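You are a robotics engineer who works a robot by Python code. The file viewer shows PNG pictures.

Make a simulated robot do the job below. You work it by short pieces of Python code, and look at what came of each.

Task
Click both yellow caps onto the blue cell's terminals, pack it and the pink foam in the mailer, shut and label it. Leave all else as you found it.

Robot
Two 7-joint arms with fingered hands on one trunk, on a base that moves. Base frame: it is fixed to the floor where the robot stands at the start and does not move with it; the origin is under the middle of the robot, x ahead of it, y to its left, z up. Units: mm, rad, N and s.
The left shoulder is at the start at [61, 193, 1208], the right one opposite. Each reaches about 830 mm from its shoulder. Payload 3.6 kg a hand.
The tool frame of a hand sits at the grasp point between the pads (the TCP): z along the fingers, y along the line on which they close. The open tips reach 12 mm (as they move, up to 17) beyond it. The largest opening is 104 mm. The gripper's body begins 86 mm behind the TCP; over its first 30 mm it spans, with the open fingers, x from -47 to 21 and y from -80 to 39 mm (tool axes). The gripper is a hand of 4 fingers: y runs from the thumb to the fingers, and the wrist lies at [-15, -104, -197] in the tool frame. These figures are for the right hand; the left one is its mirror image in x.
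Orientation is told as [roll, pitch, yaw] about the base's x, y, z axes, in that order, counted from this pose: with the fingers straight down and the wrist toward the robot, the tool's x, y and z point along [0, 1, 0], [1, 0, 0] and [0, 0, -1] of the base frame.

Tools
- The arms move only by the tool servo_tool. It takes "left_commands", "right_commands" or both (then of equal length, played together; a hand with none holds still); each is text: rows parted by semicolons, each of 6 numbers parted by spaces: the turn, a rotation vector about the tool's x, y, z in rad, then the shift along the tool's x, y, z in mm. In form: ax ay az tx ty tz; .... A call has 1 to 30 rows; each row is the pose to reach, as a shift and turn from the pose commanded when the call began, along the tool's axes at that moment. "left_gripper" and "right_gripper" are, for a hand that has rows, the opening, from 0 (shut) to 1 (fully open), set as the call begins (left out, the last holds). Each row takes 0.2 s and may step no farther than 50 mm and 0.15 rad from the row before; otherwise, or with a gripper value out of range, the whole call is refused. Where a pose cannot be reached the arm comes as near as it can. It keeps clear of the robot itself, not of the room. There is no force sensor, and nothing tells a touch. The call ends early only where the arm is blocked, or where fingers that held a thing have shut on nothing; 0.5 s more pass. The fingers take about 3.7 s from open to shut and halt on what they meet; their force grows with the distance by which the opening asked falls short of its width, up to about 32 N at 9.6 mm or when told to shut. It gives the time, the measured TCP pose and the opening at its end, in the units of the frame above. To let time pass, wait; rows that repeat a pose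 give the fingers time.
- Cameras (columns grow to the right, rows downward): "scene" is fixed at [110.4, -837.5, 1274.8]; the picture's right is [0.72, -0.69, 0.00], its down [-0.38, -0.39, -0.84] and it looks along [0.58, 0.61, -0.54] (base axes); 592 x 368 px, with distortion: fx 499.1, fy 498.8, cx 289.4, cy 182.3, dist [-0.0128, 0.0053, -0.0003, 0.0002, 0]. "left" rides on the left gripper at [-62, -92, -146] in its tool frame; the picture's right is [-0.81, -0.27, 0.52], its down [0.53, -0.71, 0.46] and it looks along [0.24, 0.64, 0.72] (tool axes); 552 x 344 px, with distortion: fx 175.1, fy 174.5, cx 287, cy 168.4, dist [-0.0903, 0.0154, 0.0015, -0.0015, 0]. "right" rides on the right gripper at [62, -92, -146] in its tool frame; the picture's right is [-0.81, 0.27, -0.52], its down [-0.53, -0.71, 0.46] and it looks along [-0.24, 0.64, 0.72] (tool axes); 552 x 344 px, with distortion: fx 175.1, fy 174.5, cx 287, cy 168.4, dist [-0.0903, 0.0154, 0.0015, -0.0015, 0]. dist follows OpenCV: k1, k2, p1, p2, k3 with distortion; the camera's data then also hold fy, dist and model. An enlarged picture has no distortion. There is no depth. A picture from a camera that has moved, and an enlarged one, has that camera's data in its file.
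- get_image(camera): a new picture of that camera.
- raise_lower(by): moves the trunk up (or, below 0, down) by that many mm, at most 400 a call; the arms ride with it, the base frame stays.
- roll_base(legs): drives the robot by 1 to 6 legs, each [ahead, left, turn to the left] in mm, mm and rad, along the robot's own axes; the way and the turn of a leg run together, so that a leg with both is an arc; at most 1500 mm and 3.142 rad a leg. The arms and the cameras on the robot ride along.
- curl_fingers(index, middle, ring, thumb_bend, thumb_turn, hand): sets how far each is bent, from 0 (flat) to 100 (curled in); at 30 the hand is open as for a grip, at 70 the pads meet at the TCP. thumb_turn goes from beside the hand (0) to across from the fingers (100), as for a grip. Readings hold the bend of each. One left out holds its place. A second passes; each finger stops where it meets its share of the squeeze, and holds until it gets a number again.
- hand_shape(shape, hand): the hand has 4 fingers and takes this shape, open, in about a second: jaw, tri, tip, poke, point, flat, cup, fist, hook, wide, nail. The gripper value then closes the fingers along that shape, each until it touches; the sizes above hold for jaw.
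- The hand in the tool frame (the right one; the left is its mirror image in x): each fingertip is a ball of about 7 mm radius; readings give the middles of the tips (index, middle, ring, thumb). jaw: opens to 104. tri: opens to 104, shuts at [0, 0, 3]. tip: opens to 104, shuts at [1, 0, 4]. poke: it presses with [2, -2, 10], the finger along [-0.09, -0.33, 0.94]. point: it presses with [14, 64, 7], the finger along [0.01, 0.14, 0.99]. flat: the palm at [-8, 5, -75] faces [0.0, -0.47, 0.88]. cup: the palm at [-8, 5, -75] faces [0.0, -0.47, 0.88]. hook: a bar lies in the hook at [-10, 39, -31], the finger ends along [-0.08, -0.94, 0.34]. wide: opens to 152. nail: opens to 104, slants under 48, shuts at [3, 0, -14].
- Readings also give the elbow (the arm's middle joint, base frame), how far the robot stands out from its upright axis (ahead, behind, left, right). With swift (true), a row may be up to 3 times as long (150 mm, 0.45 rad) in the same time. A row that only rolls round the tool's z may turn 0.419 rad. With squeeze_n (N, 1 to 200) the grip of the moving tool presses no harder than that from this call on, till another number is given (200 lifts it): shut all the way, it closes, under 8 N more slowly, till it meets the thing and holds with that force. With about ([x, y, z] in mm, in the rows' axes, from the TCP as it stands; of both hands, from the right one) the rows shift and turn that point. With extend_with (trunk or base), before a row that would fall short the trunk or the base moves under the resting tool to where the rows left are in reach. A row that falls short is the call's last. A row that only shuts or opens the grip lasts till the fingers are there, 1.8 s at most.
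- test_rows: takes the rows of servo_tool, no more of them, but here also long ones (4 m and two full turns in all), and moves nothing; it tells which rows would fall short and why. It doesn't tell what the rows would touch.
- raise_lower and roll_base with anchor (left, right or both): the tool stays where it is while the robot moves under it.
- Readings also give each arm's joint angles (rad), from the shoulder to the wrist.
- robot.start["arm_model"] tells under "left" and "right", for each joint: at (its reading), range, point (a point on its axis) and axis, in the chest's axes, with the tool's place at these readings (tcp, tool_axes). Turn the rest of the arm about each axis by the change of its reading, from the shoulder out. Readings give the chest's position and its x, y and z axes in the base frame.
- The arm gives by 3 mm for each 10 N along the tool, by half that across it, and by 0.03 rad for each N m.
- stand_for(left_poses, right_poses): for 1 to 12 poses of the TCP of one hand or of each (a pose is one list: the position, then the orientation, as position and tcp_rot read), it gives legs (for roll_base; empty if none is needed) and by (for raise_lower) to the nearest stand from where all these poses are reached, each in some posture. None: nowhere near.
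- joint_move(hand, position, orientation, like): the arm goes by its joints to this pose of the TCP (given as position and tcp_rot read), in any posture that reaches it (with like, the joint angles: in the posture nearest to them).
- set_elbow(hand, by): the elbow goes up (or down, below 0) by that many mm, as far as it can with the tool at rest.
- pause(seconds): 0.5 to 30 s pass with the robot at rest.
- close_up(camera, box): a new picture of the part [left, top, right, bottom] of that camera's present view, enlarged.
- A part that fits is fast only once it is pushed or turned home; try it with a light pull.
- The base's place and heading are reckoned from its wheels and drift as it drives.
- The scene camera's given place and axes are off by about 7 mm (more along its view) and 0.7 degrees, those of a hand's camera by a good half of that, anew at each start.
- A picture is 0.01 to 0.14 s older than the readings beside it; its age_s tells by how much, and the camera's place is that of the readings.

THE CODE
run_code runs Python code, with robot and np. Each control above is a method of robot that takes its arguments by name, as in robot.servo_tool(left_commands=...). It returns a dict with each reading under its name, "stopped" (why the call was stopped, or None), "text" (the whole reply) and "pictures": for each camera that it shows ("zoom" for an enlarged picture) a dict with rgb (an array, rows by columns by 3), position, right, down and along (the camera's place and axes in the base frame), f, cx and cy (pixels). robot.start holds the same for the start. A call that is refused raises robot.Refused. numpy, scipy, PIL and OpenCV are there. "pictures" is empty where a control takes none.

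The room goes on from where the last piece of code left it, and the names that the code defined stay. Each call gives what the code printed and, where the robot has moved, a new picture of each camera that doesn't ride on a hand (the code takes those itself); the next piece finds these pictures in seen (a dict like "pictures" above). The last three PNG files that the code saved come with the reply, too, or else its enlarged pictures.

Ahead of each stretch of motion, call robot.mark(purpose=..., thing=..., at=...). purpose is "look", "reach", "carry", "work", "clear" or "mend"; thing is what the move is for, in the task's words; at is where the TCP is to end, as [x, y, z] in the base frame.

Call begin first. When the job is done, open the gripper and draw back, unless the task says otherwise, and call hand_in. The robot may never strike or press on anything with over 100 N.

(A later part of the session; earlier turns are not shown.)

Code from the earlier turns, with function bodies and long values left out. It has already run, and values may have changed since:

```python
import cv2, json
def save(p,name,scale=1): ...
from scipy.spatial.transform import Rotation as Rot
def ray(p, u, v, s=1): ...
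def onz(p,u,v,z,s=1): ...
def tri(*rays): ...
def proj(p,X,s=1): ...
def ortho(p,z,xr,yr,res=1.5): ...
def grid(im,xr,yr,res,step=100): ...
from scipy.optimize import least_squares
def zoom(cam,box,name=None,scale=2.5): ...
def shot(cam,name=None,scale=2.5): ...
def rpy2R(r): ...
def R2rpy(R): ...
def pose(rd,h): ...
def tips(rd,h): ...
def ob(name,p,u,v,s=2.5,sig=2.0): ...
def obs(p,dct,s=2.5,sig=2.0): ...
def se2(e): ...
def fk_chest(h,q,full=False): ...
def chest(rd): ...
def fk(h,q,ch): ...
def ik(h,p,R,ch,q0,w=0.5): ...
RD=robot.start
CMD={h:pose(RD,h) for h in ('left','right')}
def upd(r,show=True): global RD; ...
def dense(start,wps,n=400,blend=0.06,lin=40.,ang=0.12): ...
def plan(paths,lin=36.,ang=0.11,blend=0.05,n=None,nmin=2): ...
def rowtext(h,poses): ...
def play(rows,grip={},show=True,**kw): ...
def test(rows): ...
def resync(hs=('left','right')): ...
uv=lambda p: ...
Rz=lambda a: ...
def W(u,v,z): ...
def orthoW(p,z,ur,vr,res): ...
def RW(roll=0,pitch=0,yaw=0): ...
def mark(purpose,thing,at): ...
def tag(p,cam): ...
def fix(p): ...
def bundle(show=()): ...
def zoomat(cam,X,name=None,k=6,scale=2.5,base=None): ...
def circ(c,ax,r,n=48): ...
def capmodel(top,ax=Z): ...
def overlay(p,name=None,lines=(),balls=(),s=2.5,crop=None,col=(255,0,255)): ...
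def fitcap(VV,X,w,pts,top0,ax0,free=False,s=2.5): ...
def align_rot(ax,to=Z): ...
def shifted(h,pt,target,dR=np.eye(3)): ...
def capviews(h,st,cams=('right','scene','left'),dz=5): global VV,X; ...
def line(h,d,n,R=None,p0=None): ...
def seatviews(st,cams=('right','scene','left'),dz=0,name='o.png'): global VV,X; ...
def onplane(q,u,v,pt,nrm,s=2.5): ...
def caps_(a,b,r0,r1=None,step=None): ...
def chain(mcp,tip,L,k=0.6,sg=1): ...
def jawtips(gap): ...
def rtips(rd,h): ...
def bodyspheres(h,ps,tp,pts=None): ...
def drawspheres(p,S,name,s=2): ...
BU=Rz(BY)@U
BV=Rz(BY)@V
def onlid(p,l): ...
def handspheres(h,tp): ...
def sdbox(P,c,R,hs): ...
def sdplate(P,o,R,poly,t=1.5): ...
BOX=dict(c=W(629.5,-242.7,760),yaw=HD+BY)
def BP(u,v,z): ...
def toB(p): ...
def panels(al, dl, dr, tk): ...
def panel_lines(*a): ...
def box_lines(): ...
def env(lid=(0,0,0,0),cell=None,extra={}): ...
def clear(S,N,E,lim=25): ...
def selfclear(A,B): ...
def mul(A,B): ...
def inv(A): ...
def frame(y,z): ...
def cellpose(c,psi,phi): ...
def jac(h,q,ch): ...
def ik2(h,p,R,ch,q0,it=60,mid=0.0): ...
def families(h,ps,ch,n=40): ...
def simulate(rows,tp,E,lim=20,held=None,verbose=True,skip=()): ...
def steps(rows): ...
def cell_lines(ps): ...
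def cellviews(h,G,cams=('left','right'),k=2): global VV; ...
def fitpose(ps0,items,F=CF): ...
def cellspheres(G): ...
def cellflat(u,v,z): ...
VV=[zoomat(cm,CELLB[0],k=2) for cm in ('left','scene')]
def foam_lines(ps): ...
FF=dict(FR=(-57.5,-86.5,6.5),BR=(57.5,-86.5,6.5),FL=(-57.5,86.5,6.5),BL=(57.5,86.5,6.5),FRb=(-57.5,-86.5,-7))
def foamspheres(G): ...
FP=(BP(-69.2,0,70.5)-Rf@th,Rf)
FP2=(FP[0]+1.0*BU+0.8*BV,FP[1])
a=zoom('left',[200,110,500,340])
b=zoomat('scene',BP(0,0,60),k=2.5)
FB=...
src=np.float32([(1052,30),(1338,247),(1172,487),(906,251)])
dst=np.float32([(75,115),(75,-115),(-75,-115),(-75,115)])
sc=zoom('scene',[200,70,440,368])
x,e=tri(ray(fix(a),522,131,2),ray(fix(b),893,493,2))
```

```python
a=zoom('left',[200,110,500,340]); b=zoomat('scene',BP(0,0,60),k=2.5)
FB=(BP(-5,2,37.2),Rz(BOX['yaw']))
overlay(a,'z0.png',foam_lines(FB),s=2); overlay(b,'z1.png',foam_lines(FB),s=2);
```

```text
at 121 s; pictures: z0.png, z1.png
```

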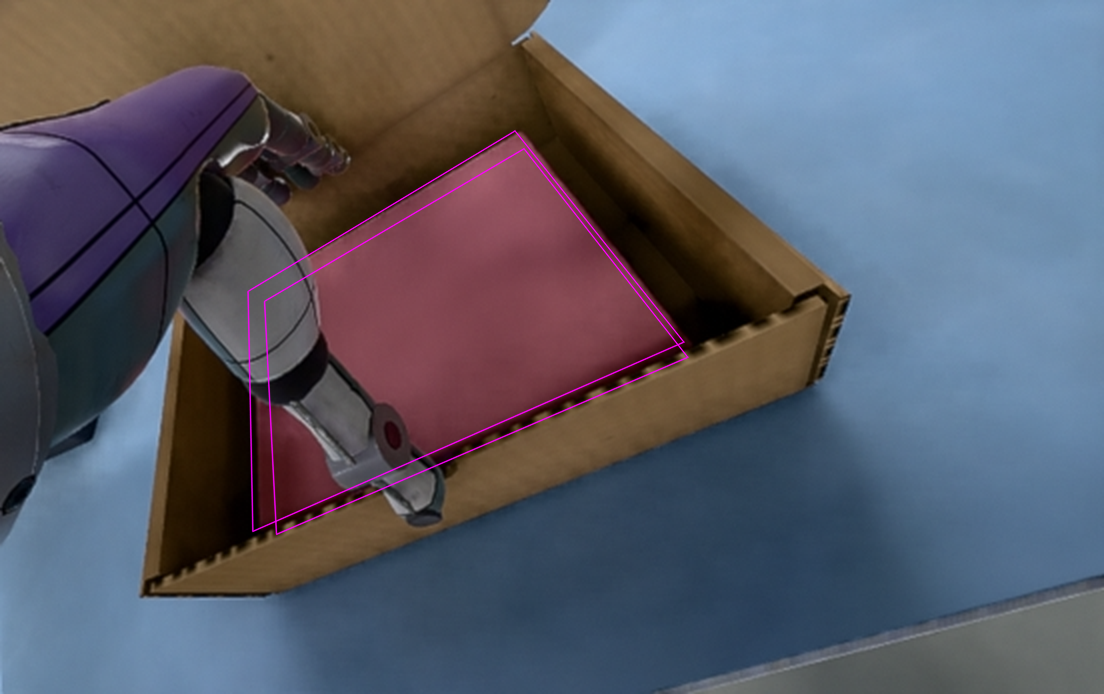

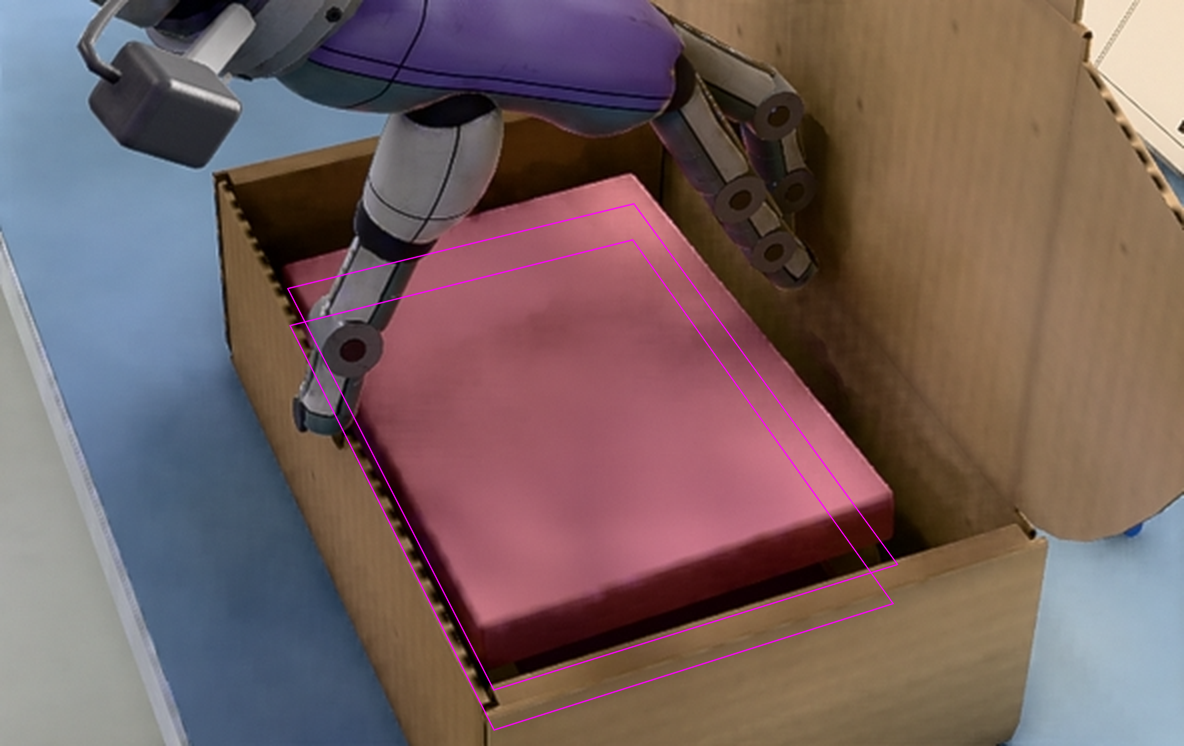

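```python
def sideR(h,head=75,pitch=0):
    sg=1 if h=='right' else -1; a=np.radians(head); Rb=Rz(BOX['yaw']); p=np.radians(pitch)
    z=Rb@[np.cos(a)*np.cos(p),sg*np.sin(a)*np.cos(p),-np.sin(p)]; y=Rb@[np.sin(a),-sg*np.cos(a),0]; return frame(y,z)
def mir(h,t): t=np.array(t,float); return t*[-1,1,1] if h=='left' else t
def tipat(h,X,R,t): return np.array(X)-R@mir(h,t),R
def flappt(h,beta,rho=46,s=82,off=9.5,al=0.8):
    o,R,_=panels(al,beta,beta,0)['dustR' if h=='right' else 'dustL']; n=R[:,2]
    n0=panels(al,0,0,0)['dustR' if h=='right' else 'dustL'][1][:,2]; sg=np.sign(n0@(Rz(BOX['yaw'])@[np.cos(np.radians(al)),0,np.sin(np.radians(al))]))
    return o+s*R[:,0]+rho*R[:,1]+sg*off*n
T40=jawtips(40); RS=sideR('right')
wp=[tipat('right',flappt('right',0,rho=95,off=16),RS,T40[1]),tipat('right',flappt('right',0,off=16),RS,T40[1])]
Rp=plan({'right':wp},blend=0.04)['right']
LSUP=(CMD['left'][0]+[0,0,100]+0.5*BU,CMD['left'][1])
rows={'right':Rp,'left':plan({'left':[LSUP]},n=8)['left']+[LSUP]*(len(Rp)-8)}
simulate(rows,{},env(lid=(0.8,0,0,0)),lim=25); r=test(rows)
bs=np.linspace(0,135,16); arc=[tipat('right',flappt('right',b_),RS,T40[1]) for b_ in bs]
simulate({'right':arc,'left':[LSUP]*16},{},lambda i:env(lid=(0.8,0,bs[i],0)),lim=12)
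test({'right':Rp+arc,'left':rows['left']+[LSUP]*16});
```

```text
rows 16 ik 0.1 self (117.6, 'indexM', 'thumbD', 15) {'right': array([ 0.39,  0.23, -0.03,  1.74,  1.64, -0.62,  0.21]), 'left': array([ 1.34,  0.63, -1.24,  2.3 ,  0.3 , -1.72,  1.36])}
[(-2.4, 'l:front/thumbD', 0), (3.9, 'l:lid/middleD', 7), (4.1, 'l:lid/middleM', 6), (4.2, 'l:lid/ringD', 7), (5.4, 'l:lid/indexD', 7), (6.5, 'r:dustR/ringD', 14), (6.8, 'r:dustR/middleD', 14), (7.1, 'r:dustR/indexD', 14), (7.6, 'l:lid/ringM', 7), (8.3, 'l:tuck/middleM', 7), (8.3, 'r:dustR/indexM', 15), (10.9, 'l:tuck/middleD', 7), (11.3, 'l:tuck/ringM', 7), (12.1, 'l:tuck/ringD', 7), (12.2, 'r:dustR/ringM', 15), (12.9, 'r:dustR/middleM', 15), (13.0, 'l:lid/indexM', 6), (13.2, 'l:tuck/middleP', 7), (13.5, 'l:lid/middleP', 5), (15.3, 'l:back/middleD', 0), (16.8, 'l:back/indexD', 0), (17.8, 'l:back/ringD', 0)]
every row is in reach
left fingertips at the last pose, as now bent (base frame): [[547.0, -486.0, 945.0], [554.0, -471.0, 945.0], [559.0, -455.0, 948.0], [422.0, -429.0, 934.0]]
right fingertips at the last pose, as now bent (base frame): [[518.0, -630.0, 933.0], [518.0, -630.0, 916.0], [517.0, -634.0, 900.0], [474.0, -598.0, 927.0]]
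rows 16 ik 0.1 self (63.1, 'indexM', 'indexD', 15) {'right': array([ 0.29,  0.36, -0.35,  1.93,  1.53, -0.26,  0.35]), 'left': array([ 1.36,  0.64, -1.26,  2.3 ,  0.31, -1.72,  1.38])}
[(-0.0, 'r:dustR/ringD', 0), (0.1, 'r:dustR/middleD', 3), (0.5, 'r:dustR/indexD', 1), (1.8, 'r:dustR/indexM', 0), (3.9, 'l:lid/middleD', 0), (4.1, 'l:lid/middleM', 0), (4.2, 'l:lid/ringD', 0), (5.4, 'l:lid/indexD', 0), (5.9, 'r:dustR/middleM', 15), (6.0, 'r:dustR/ringM', 0), (7.6, 'l:lid/ringM', 0), (8.3, 'l:tuck/middleM', 0), (10.9, 'l:tuck/middleD', 0), (11.3, 'l:tuck/ringM', 0)]
every row is in reach
left fingertips at the last pose, as now bent (base frame): [[547.0, -486.0, 945.0], [554.0, -471.0, 945.0], [559.0, -455.0, 948.0], [422.0, -429.0, 934.0]]
right fingertips at the last pose, as now bent (base frame): [[495.0, -543.0, 932.0], [495.0, -543.0, 915.0], [493.0, -547.0, 899.0], [450.0, -510.0, 926.0]]
at 121 s; pictures: scene
```

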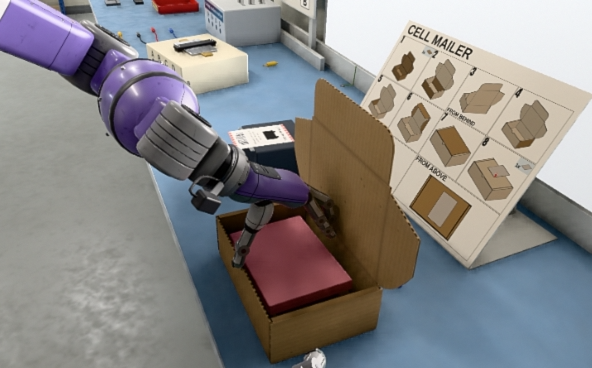

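```python
LSUP=(CMD['left'][0]+[0,0,90]+0.5*BU,CMD['left'][1])
mark('reach',"mailer's right side flap",Rp[-1][0])
play({'right':Rp,'left':plan({'left':[LSUP]},n=8)['left']+[LSUP]*(len(Rp)-8)},show=False)
mark('work',"fold in the mailer's right side flap",arc[-1][0])
play({'right':[tipat('right',flappt('right',b_),RS,T40[1]) for b_ in (0,13,28,44,60)]})
def lidviews(st,cams=('scene','right'),k=1.6,X=None,s=2,balls=False):
    global VV
    X=BP(30,0,140) if X is None else X; VV=[zoomat(cm,X,k=k) for cm in cams]
    for i,p in enumerate(VV):
        q=fix(p); L=[l for l in panel_lines(*st)+box_lines() if ((l-q['position'])@q['along']).min()>15]
        overlay(p,'z%d.png'%i,L,s=s)
lidviews((2,0,60,0))
```

```text
left [ 491.4 -457.   928.5] [-0.017 -0.155 -0.385] gap 118.0 err [-1.3  0.7  0.9] [-0.003 -0.    -0.001] q [ 1.37  0.64 -1.3   2.29  0.3  -1.69  1.41]
right [ 452.5 -584.4  926.8] [ 1.572 -0.002 -0.658] gap 38.6 err [-0.4 -0.1  0.8] [-0.    -0.002 -0.004] q [ 0.23  0.23 -0.03  1.91  1.61 -0.58  0.22]
t 125.7 chest [91.2, -350.6, 1218.1]
at 126 s; pictures: scene, z0.png, z1.png
```

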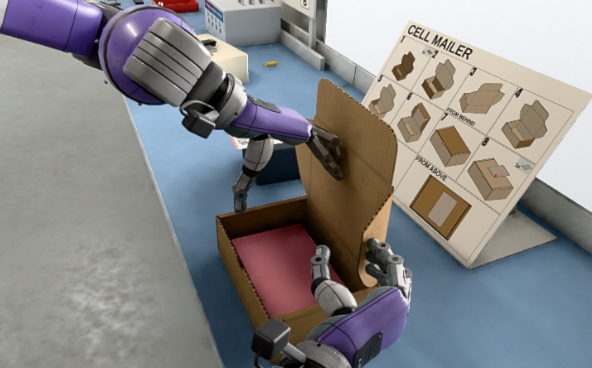

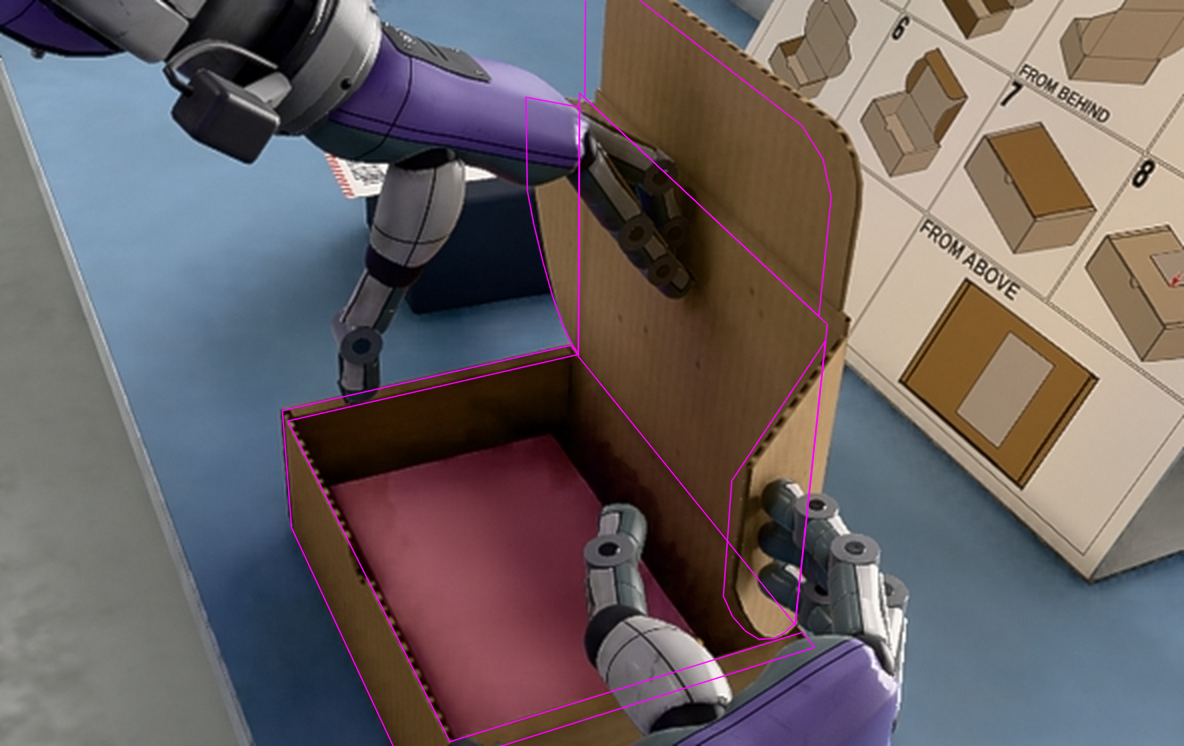

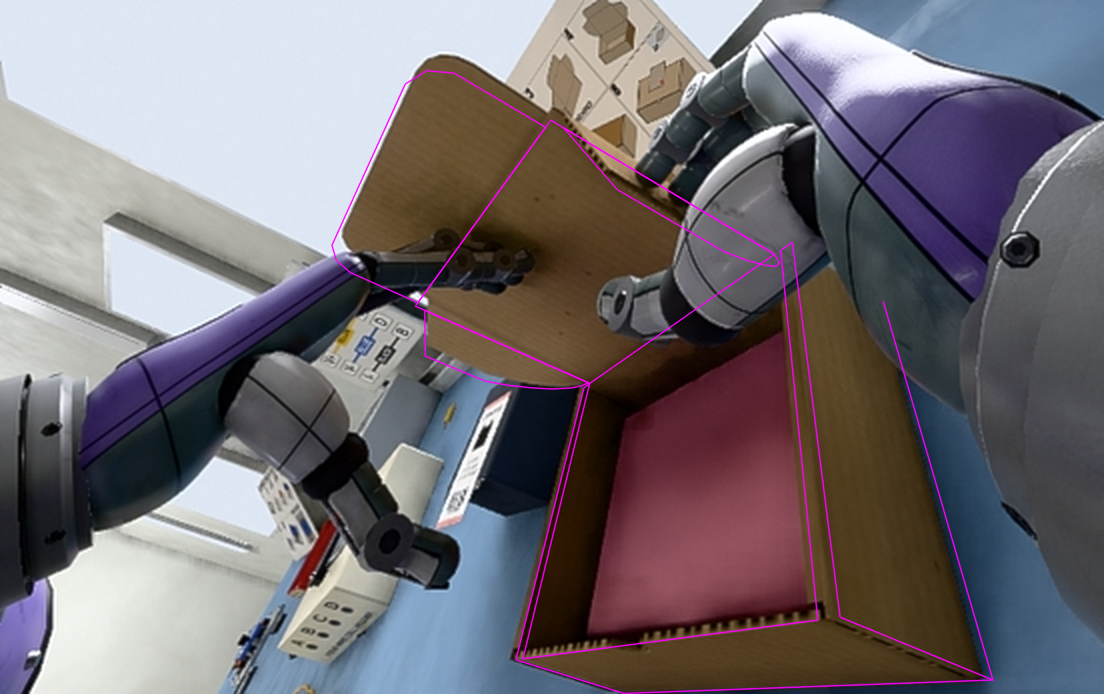

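```python
play({'right':[tipat('right',flappt('right',b_,al=-1),RS,T40[1]) for b_ in (73,89,105,120,132,140)]},show=False)
a=zoomat('right',BP(30,0,140),k=1.6); overlay(a,'z2.png',panel_lines(-1,0,140,0),s=2)
play({'right':[tipat('right',flappt('right',b_,al=-1),RS,T40[1]) for b_ in (128,110,92,80)]})
lidviews((-1,0,90,0))
```

```text
left [ 491.9 -456.9  928.3] [-0.016 -0.149 -0.387] gap 118.7 err [-0.8  0.8  0.7] [-0.     0.005 -0.003] q [ 1.37  0.64 -1.3   2.28  0.3  -1.69  1.41]
right [ 452.9 -568.7  928.7] [ 1.569 -0.004 -0.654] gap 39.6 err [0.2 0.4 1.5] [-0.004 -0.002 -0.   ] q [ 0.22  0.28 -0.11  1.94  1.61 -0.49  0.24]
t 128.7 chest [91.3, -350.4, 1218.0]
at 129 s; pictures: scene, z2.png, z0.png, z1.png
```

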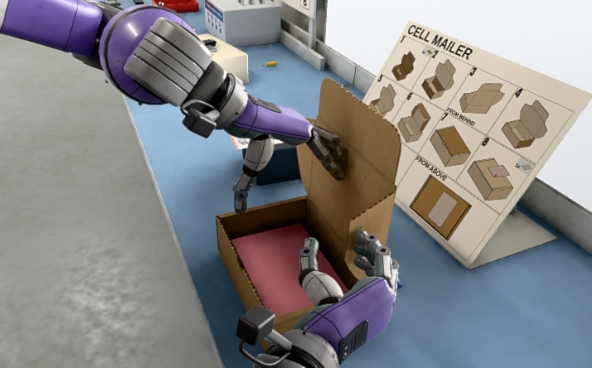

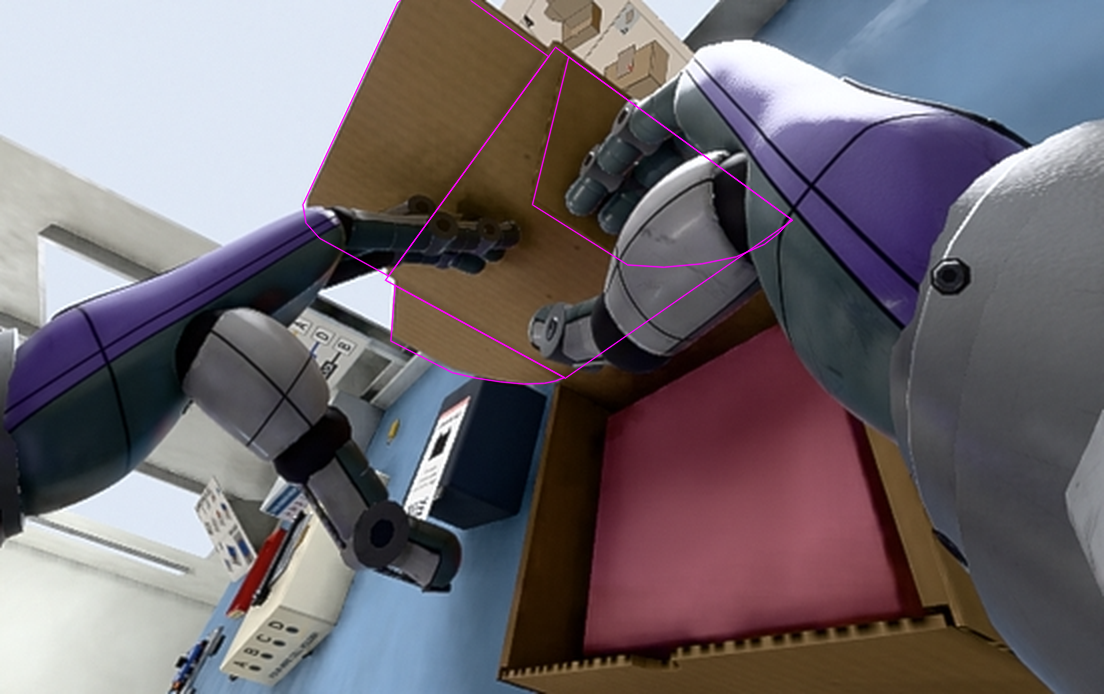

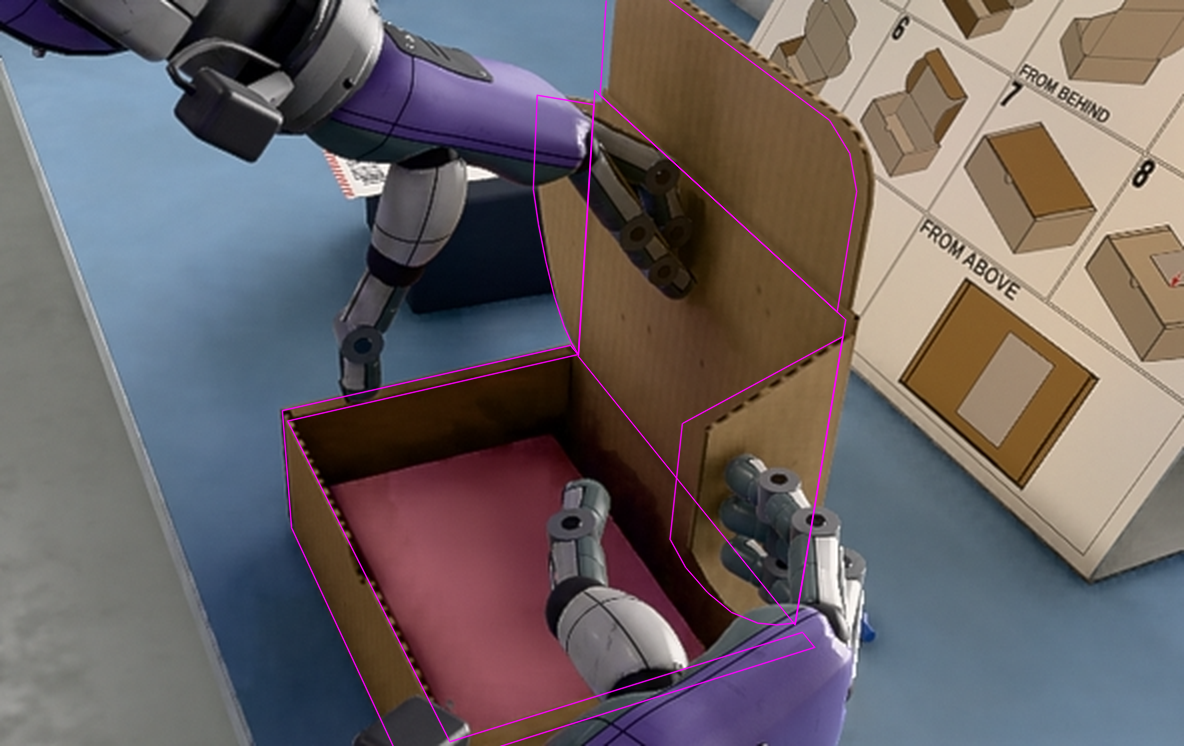

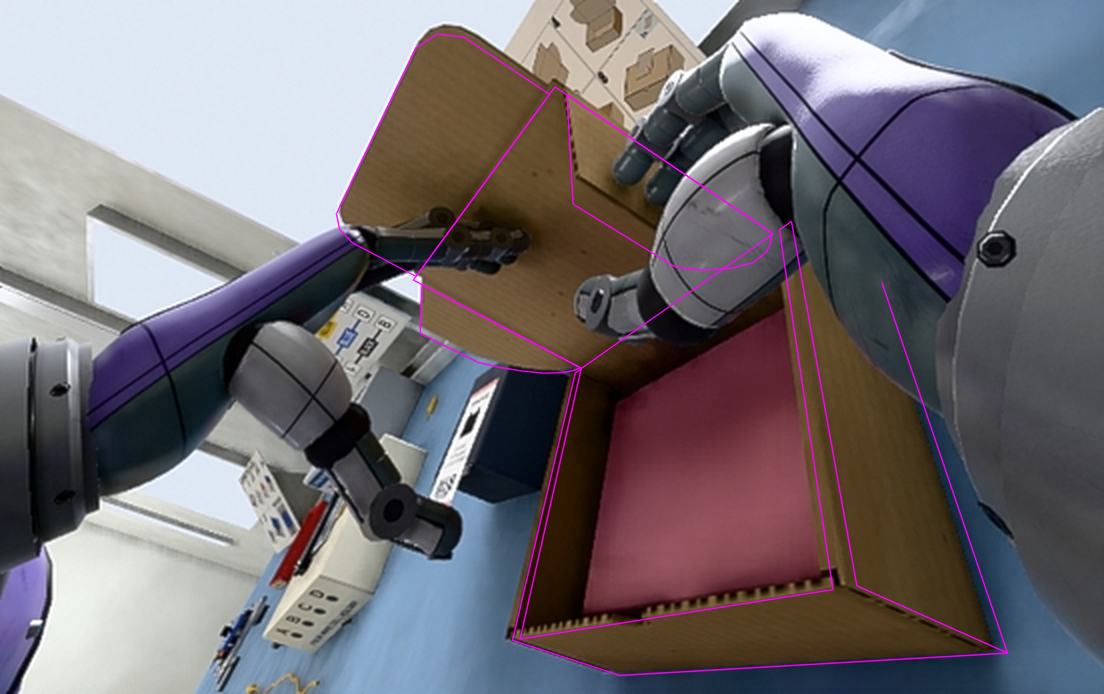

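```python
A140=a
T=tips(RD,'right'); print(toB(T))
a=zoomat('right',T[0],'z0.png',k=4,scale=2); b=zoomat('left',T[0],'z1.png',k=3,scale=2); c2=zoomat('scene',BP(60,-60,190),'z2.png',k=3,scale=2)
```

```text
[[  30.5 -119.   174.5]
 [  31.  -118.9  158.1]
 [  31.  -123.   141.8]
 [ -22.8 -106.1  168.7]]
at 129 s; pictures: z0.png, z1.png, z2.png
```

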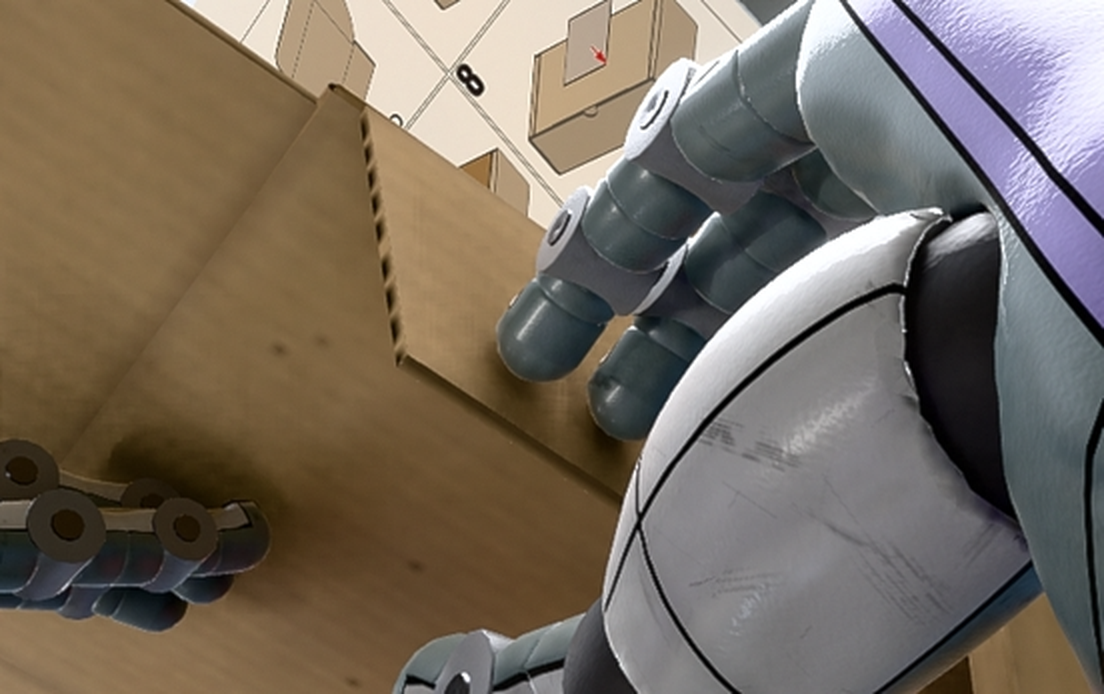

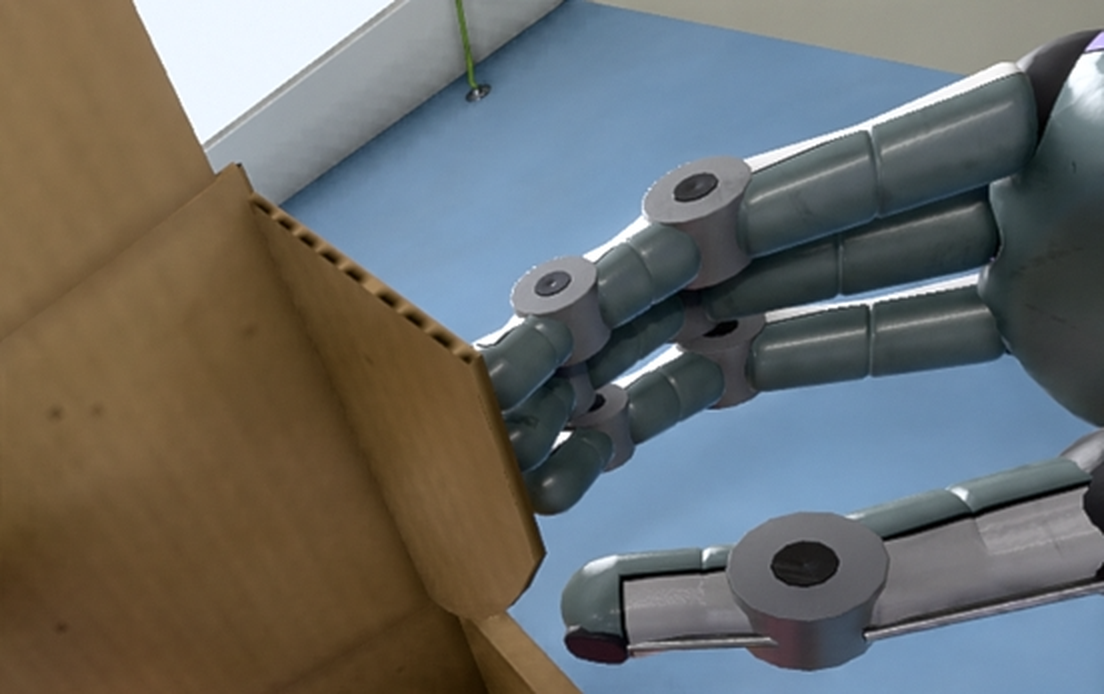

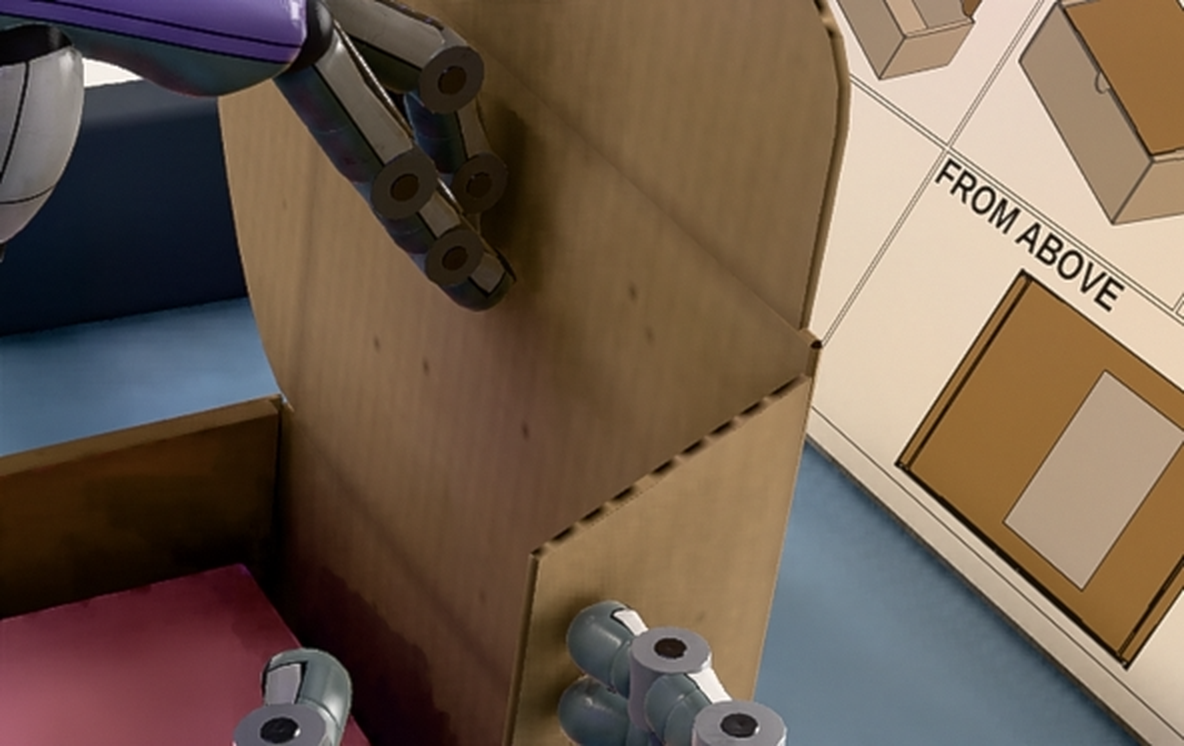

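```python
PF=dict(lidTR=('lid',144,-102.5),lidTL=('lid',144,102.5),dR=('dustR',115,62),dR2=('dustR',63,62),dR0=('dustR',137,0),dL=('dustL',115,62),dL2=('dustL',63,62),dL0=('dustL',137,0),
 s1=('lid',46.6,61.7),s2=('lid',55.2,36.5),s3=('lid',66.5,-10.2),s4=('lid',121.3,-43.1),s5=('lid',116,-50.9),s6=('lid',110.3,-89.6))
def ppt(st,n):
    k,a_,b_=PF[n] if isinstance(n,str) else n; o,R,_=panels(*st)[k]; return o+a_*R[:,0]+b_*R[:,1]
def fitlid(st0,items):
    def res(x):
        out=[]
        for p,s,d in items:
            q=fix(p)
            for n,(u,v) in d.items():
                o,dd=ray(q,u,v,s)
                if n.startswith('tip'): e=Rz(BOX['yaw'])[:,1]; m=np.cross(e,dd); out.append((ppt(x,('tuck',65,0))-o)@m/np.linalg.norm(m))
                else: out+=list(np.cross(ppt(x,n)-o,dd))
        return np.r_[out,0.001*(x-st0)]
    sol=least_squares(res,np.array(st0,float)); print('lid,dustL,dustR,tuck',sol.x.round(1),'max res',abs(sol.fun).max().round(1)); return sol.x
st=fitlid((-1,0,85,0),[(a,2,dict(lidTR=(331,87),dR=(402,361))),(b,2,dict(lidTR=(238,164),dR=(474,358),dR2=(541,553))),(c2,2,dict(lidTR=(817,345),dR=(535,554)))])
print(toB(tri(ray(fix(a),402,361,2),ray(fix(b),474,358,2),ray(fix(c2),535,554,2))[0]),toB(tri(ray(fix(a),331,87,2),ray(fix(b),238,164,2),ray(fix(c2),817,345,2))[0]))
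E=env(lid=st); print(E['dustR'](T)-7, clear(*bodyspheres('left',pose(RD,'left'),rtips(RD,'left')),E,12))
print(toB(onz(fix(c2),243,565,804.5,2)))
```

```text
lid,dustL,dustR,tuck [-3.4 -0.  82.3  0. ] max res 2.1
[  18.7 -110.9  192.4] [  80.5 -102.5  218.2]
[ 1.305  1.364  5.62  32.042] [(6.8, 'lid/ringD'), (6.9, 'lid/middleD'), (7.4, 'lid/indexD'), (9.9, 'lid/middleM')]
[51.2 82.4 44.5]
at 129 s; pictures: none, as the robot has not moved
```

```python
def lidax(al):
    Rb=Rz(BOX['yaw']); a=np.radians(al); return BP(73.5,0,73.5),Rb@[-np.sin(a),0,np.cos(a)],Rb[:,1],Rb@[-np.cos(a),0,-np.sin(a)]
def LP(al,s,v,n): o,S_,V_,N_=lidax(al); return o+s*S_+v*V_+n*N_
def cupR(al,hd):
    o,S_,V_,N_=lidax(al); g=np.radians(hd-90); return frame(np.sin(g)*V_-np.cos(g)*N_,np.cos(g)*V_+np.sin(g)*N_)
def cup(al,hd,s,v,n): return tipat('right',LP(al,s,v,n),cupR(al,hd),T40[1])
A0=-2.7
RA=[cup(A0,95,90,-116,22),cup(A0,112,97,-114,-14),cup(A0,120,97,-95,-14),cup(A0,120,97,-73,-10)]
def RB(roll=0,pitch=0,yaw=0): return Rz(BOX['yaw'])@rpy2R(np.radians([roll,pitch,yaw]))
RLf=RB(-45,-5,-20); print(toB(BOX['c']+100*RLf[:,2]))
lf=lambda b_,al=A0,rho=47,s=88,off=9.5: tipat('left',flappt('left',b_,rho=rho,s=s,off=off,al=al),RLf,T40[0])
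mid=Rot.from_matrix([CMD['left'][1],RLf]).mean([.3,.7]).as_matrix()
LA=[tipat('left',BP(42,150,190),mid,T40[0]),tipat('left',BP(62,188,190),RLf,T40[0]),tipat('left',BP(96,183,185),RLf,T40[0]),lf(0,off=16)]
rowsA=plan({'left':LA,'right':RA},blend=0.035,lin=25,ang=0.09)
def flapangle(h,ps,tp,al,lo=40):
    S,N=bodyspheres(h,ps,tp); S=S[[n[:3] in('ind','mid','rin','thu') for n in N]]; k='dustR' if h=='right' else 'dustL'
    for b_ in np.arange(150,lo-1,-1):
        o,R,P_=panels(al,b_,b_,0)[k]
        if (sdplate(S[:,:3],o,R,P_)-S[:,3]).min()<0: return int(b_)
    return lo
print('right flap during A',[flapangle('right',p,T40,A0) for p in rowsA['right']])
nA=len(rowsA['left'])
simulate(rowsA,{'left':lambda i:jawtips(max(40,118-5.6*i))},env(lid=(A0,0,110,0)),lim=14); steps(rowsA)
bsB=[0,13,28,44,60,76,90,100,105]; rowsB={'left':[lf(b_) for b_ in bsB],'right':[RA[-1]]*len(bsB)}
simulate(rowsB,{'left':T40},lambda i:env(lid=(A0,bsB[i],106,0)),lim=14)
als=[0,5,12,20,28,36,44,51,55]; rowsC={'left':[lf(105-5*a_/55,al=a_,rho=44,s=88+8*a_/55) for a_ in als],'right':[cup(a_,120,97,-73-3*a_/55,-9) for a_ in als]}
simulate(rowsC,{'left':T40},lambda i:env(lid=(als[i],105-5*als[i]/55,104,0)),lim=20)
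print([flapangle('right',p,T40,a_) for p,a_ in zip(rowsC['right'],als)],[flapangle('left',p,T40,a_) for p,a_ in zip(rowsC['left'],als)])
cat=lambda *rs:{h:sum([r[h] for r in rs],[]) for h in rs[0]}
test(cat(rowsA,rowsB,rowsC));
```

```text
[-18.4 -68.6 -70.4]
right flap during A [79, 79, 79, 79, 79, 78, 78, 75, 76, 72, 66, 62, 67, 76, 91, 102, 107]
rows 17 ik 0.1 self (102.5, 'thumbP', 'thumbD', 0) {'left': array([ 1.16,  1.08, -0.95,  1.45,  2.22, -0.79, -0.32]), 'right': array([ 1.  ,  0.26, -0.27,  0.99,  1.94, -1.39, -0.01])}
[(-3.1, 'l:dustL/ringM', 7), (-2.6, 'l:dustL/ringD', 7), (-0.2, 'l:dustL/middleM', 7), (0.3, 'l:dustL/middleD', 7), (0.4, 'r:lid/indexD', 16), (0.6, 'r:lid/middleD', 16), (1.5, 'r:dustR/thumbD', 16), (2.8, 'l:lid/middleM', 5), (3.1, 'r:dustR/middleD', 9), (3.3, 'l:lid/middleD', 5), (3.4, 'r:lid/ringD', 16), (3.5, 'r:dustR/indexD', 9), (3.7, 'l:lid/ringM', 4), (4.1, 'l:lid/ringD', 4), (4.5, 'l:lid/indexD', 0), (6.4, 'l:dustL/indexD', 10), (6.8, 'r:dustR/ringD', 9), (10.1, 'l:tuck/middleM', 4), (10.3, 'l:lid/middleP', 5), (10.4, 'l:dustL/middleP', 5), (10.4, 'l:tuck/middleP', 4), (10.7, 'l:dustL/indexM', 9)]
left max step 22.3 0.086
right max step 9.8 0.064
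rows 9 ik 0.1 self (167.3, 'indexD', 'middleD', 8) {'left': array([ 1.11,  1.23, -1.05,  1.83,  2.14, -0.53, -0.15]), 'right': array([ 1.01,  0.28, -0.32,  0.99,  1.98, -1.36, -0.02])}
[(-1.1, 'r:dustR/thumbD', 0), (0.4, 'r:lid/indexD', 0), (0.6, 'r:lid/middleD', 0), (0.7, 'l:dustL/indexD', 0), (3.4, 'r:lid/ringD', 0), (4.2, 'l:dustL/indexM', 8), (6.3, 'l:dustL/middleD', 0), (10.5, 'l:dustL/middleM', 8), (12.5, 'r:lid/indexM', 0)]
rows 9 ik 0.0 self (166.9, 'indexD', 'middleD', 0) {'left': array([ 0.82,  1.27, -1.02,  1.86,  2.35, -0.38, -0.52]), 'right': array([ 0.7 ,  0.28, -0.18,  1.28,  2.  , -1.43, -1.03])}
[(-2.1, 'r:dustR/thumbD', 0), (-0.6, 'r:lid/indexD', 0), (-0.4, 'r:lid/middleD', 0), (0.1, 'l:wallL/middleD', 8), (0.7, 'l:dustL/indexD', 0), (2.4, 'r:lid/ringD', 0), (3.6, 'l:dustL/indexM', 3), (5.7, 'l:wallL/ringD', 8), (8.3, 'l:front/thumbD', 8), (8.3, 'l:wallL/thumbD', 8), (9.6, 'l:dustL/middleD', 0), (10.5, 'l:dustL/middleM', 0), (10.5, 'l:wallL/middleM', 8), (11.5, 'r:lid/indexM', 0), (12.5, 'l:wallL/indexD', 8), (13.5, 'l:wallL/ringM', 8), (14.4, 'l:dustL/indexP', 4), (15.0, 'l:lid/indexM', 7), (15.2, 'r:lid/middleM', 0), (15.3, 'l:lid/indexP', 6), (16.2, 'r:dustR/thumbP', 0), (16.8, 'r:dustR/indexD', 8)]
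[107, 106, 106, 105, 105, 104, 103, 103, 102] [104, 103, 102, 102, 101, 100, 100, 99, 99]
every row is in reach
left fingertips at the last pose, as now bent (base frame): [[536.0, -376.0, 858.0], [546.0, -369.0, 846.0], [556.0, -359.0, 837.0], [441.0, -280.0, 844.0]]
right fingertips at the last pose, as now bent (base frame): [[451.0, -524.0, 906.0], [464.0, -529.0, 897.0], [476.0, -538.0, 889.0], [420.0, -542.0, 864.0]]
at 129 s; pictures: scene
```

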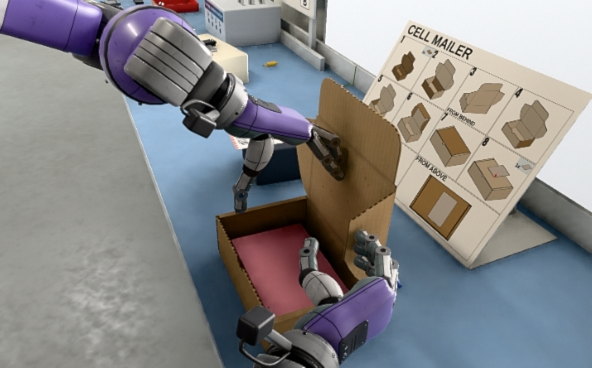

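```python
LA=[tipat('left',BP(22,150,190),mid,T40[0]),tipat('left',BP(58,192,192),RLf,T40[0]),tipat('left',BP(98,186,187),RLf,T40[0]),lf(0,off=16)]
rowsA=plan({'left':LA,'right':RA},blend=0.035,lin=25,ang=0.09)
simulate({'left':rowsA['left']},{'left':lambda i:jawtips(max(40,118-5.6*i))},env(lid=(A0,0,110,0)),lim=12)
mark('reach',"mailer's left side flap",LA[-1][0])
play(rowsA,grip={'left':40/152})
print(RD['left_fingertips'],RD['right_fingertips'])
lidviews((A0,0,106,0),cams=('scene','left','right'))
```

```text
rows 17 ik 0.1 self (102.1, 'thumbP', 'thumbD', 0) {'left': array([ 1.18,  1.09, -0.97,  1.45,  2.24, -0.79, -0.33])}
[(4.9, 'l:lid/middleD', 0), (5.1, 'l:lid/indexD', 0), (5.1, 'l:lid/ringD', 0), (7.2, 'l:dustL/indexD', 16), (11.5, 'l:lid/middleM', 1)]
left [ 620.4 -334.3  916.5] [-0.789 -0.085 -0.744] gap 40.4 err [-1.5 -0.  -0. ] [-0.001  0.004 -0.003] q [ 1.25  1.1  -1.08  1.45  2.31 -0.76 -0.36]
right [ 520.8 -568.4  942.1] [1.595 0.041 0.132] gap 41.0 err [-0.3  0.3  0.2] [ 0.001  0.    -0.   ] q [ 1.    0.27 -0.3   1.    1.96 -1.38 -0.01]
t 132.6 chest [91.8, -349.3, 1217.7]
[[-5.5, 26.4, 4.2], [11.1, 26.6, 3.3], [27.7, 28.8, 0.1], [0.1, -27.8, 2.6]] [[5.7, 26.4, 4.1], [-10.7, 26.8, 4.4], [-27.0, 27.8, 0.4], [0.1, -28.4, 2.8]]
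at 133 s; pictures: scene, z0.png, z1.png, z2.png
```

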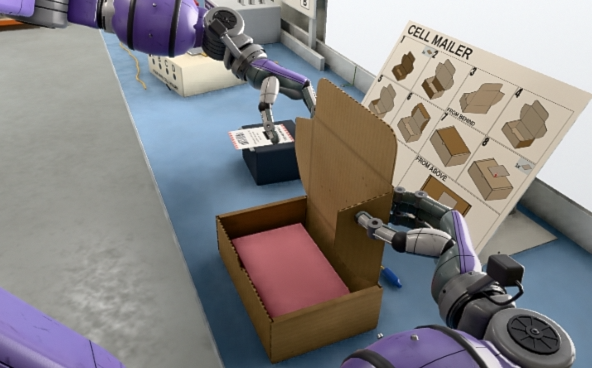

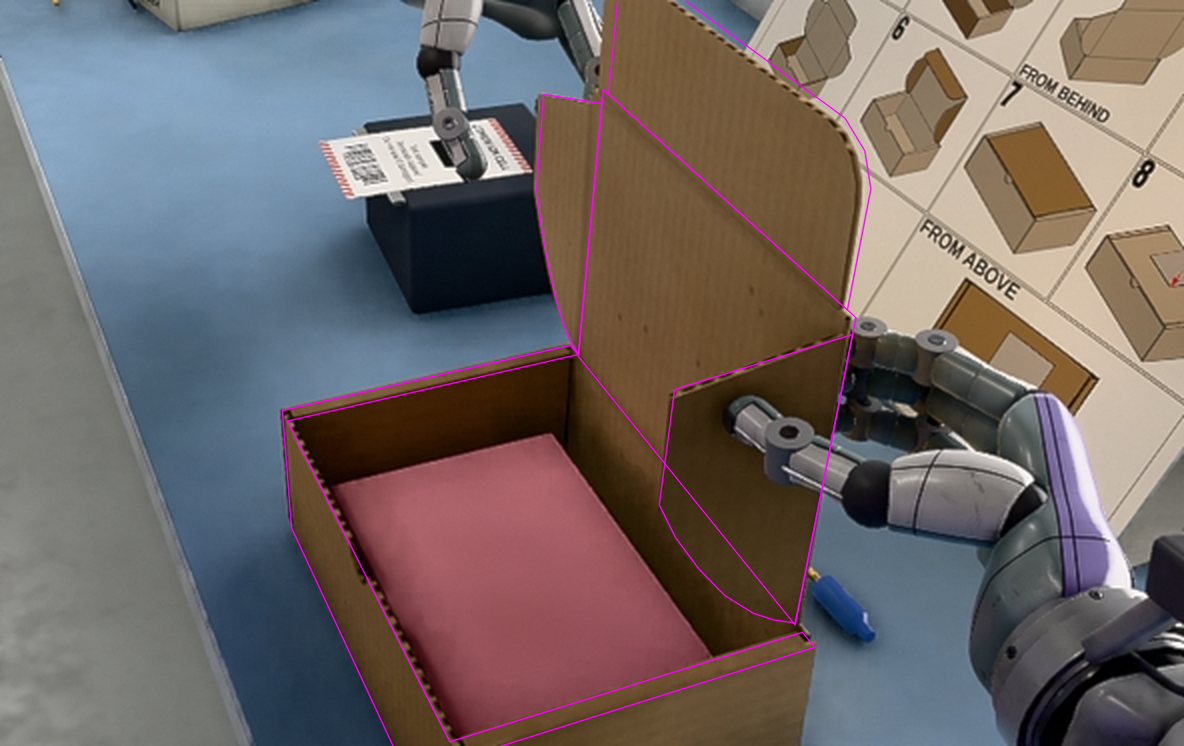

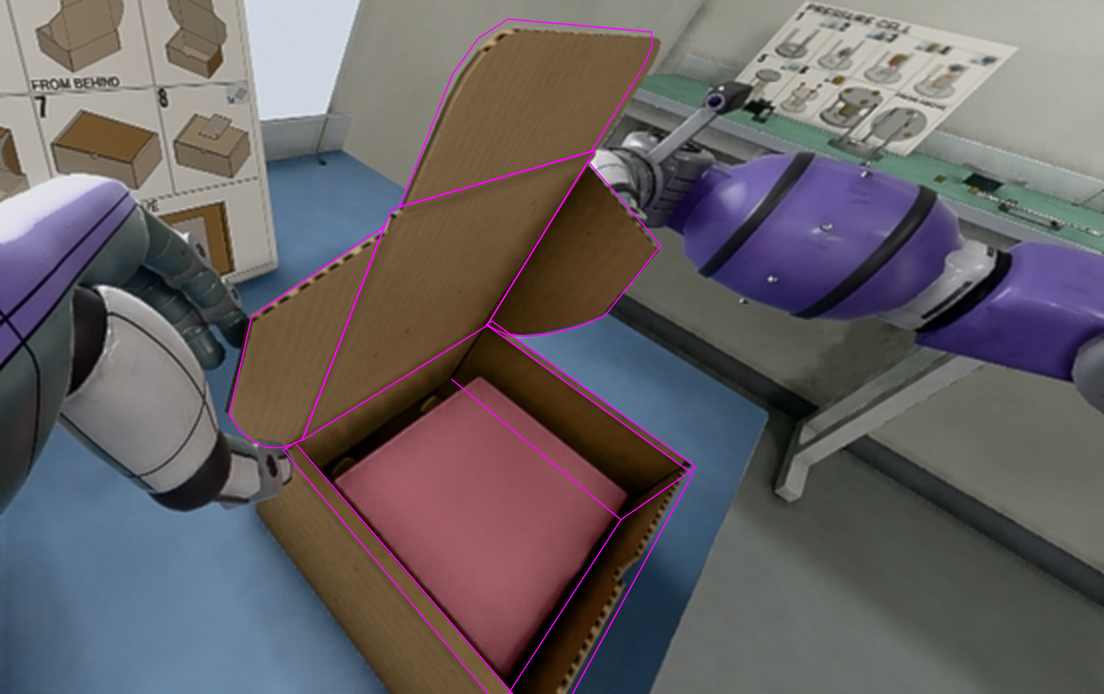

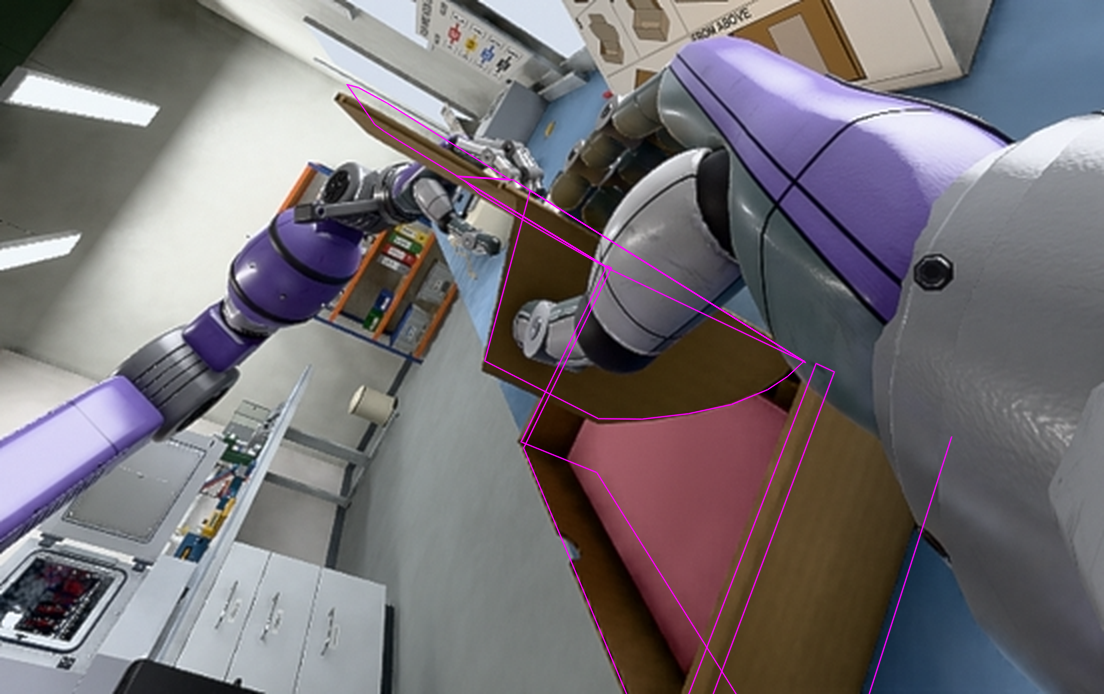

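```python
mark('work',"fold in the mailer's left side flap",lf(105)[0])
play({'left':[lf(b_) for b_ in (0,14,30,46,60)]})
lidviews((A0,60,106,0),cams=('scene','left'))
```

```text
left [ 570.2 -328.   917.9] [-0.785 -0.085 -0.735] gap 39.5 err [ 2.1  0.6 -1.1] [0.002 0.001 0.006] q [ 1.15  1.25 -1.07  1.71  2.3  -0.61 -0.31]
right [ 520.7 -568.5  942. ] [1.595 0.041 0.13 ] gap 40.4 err [-0.4  0.2  0.1] [ 0.001  0.    -0.002] q [ 1.    0.27 -0.29  1.    1.96 -1.38 -0.01]
t 134.0 chest [92.0, -349.1, 1217.7]
at 134 s; pictures: scene, z0.png, z1.png
```

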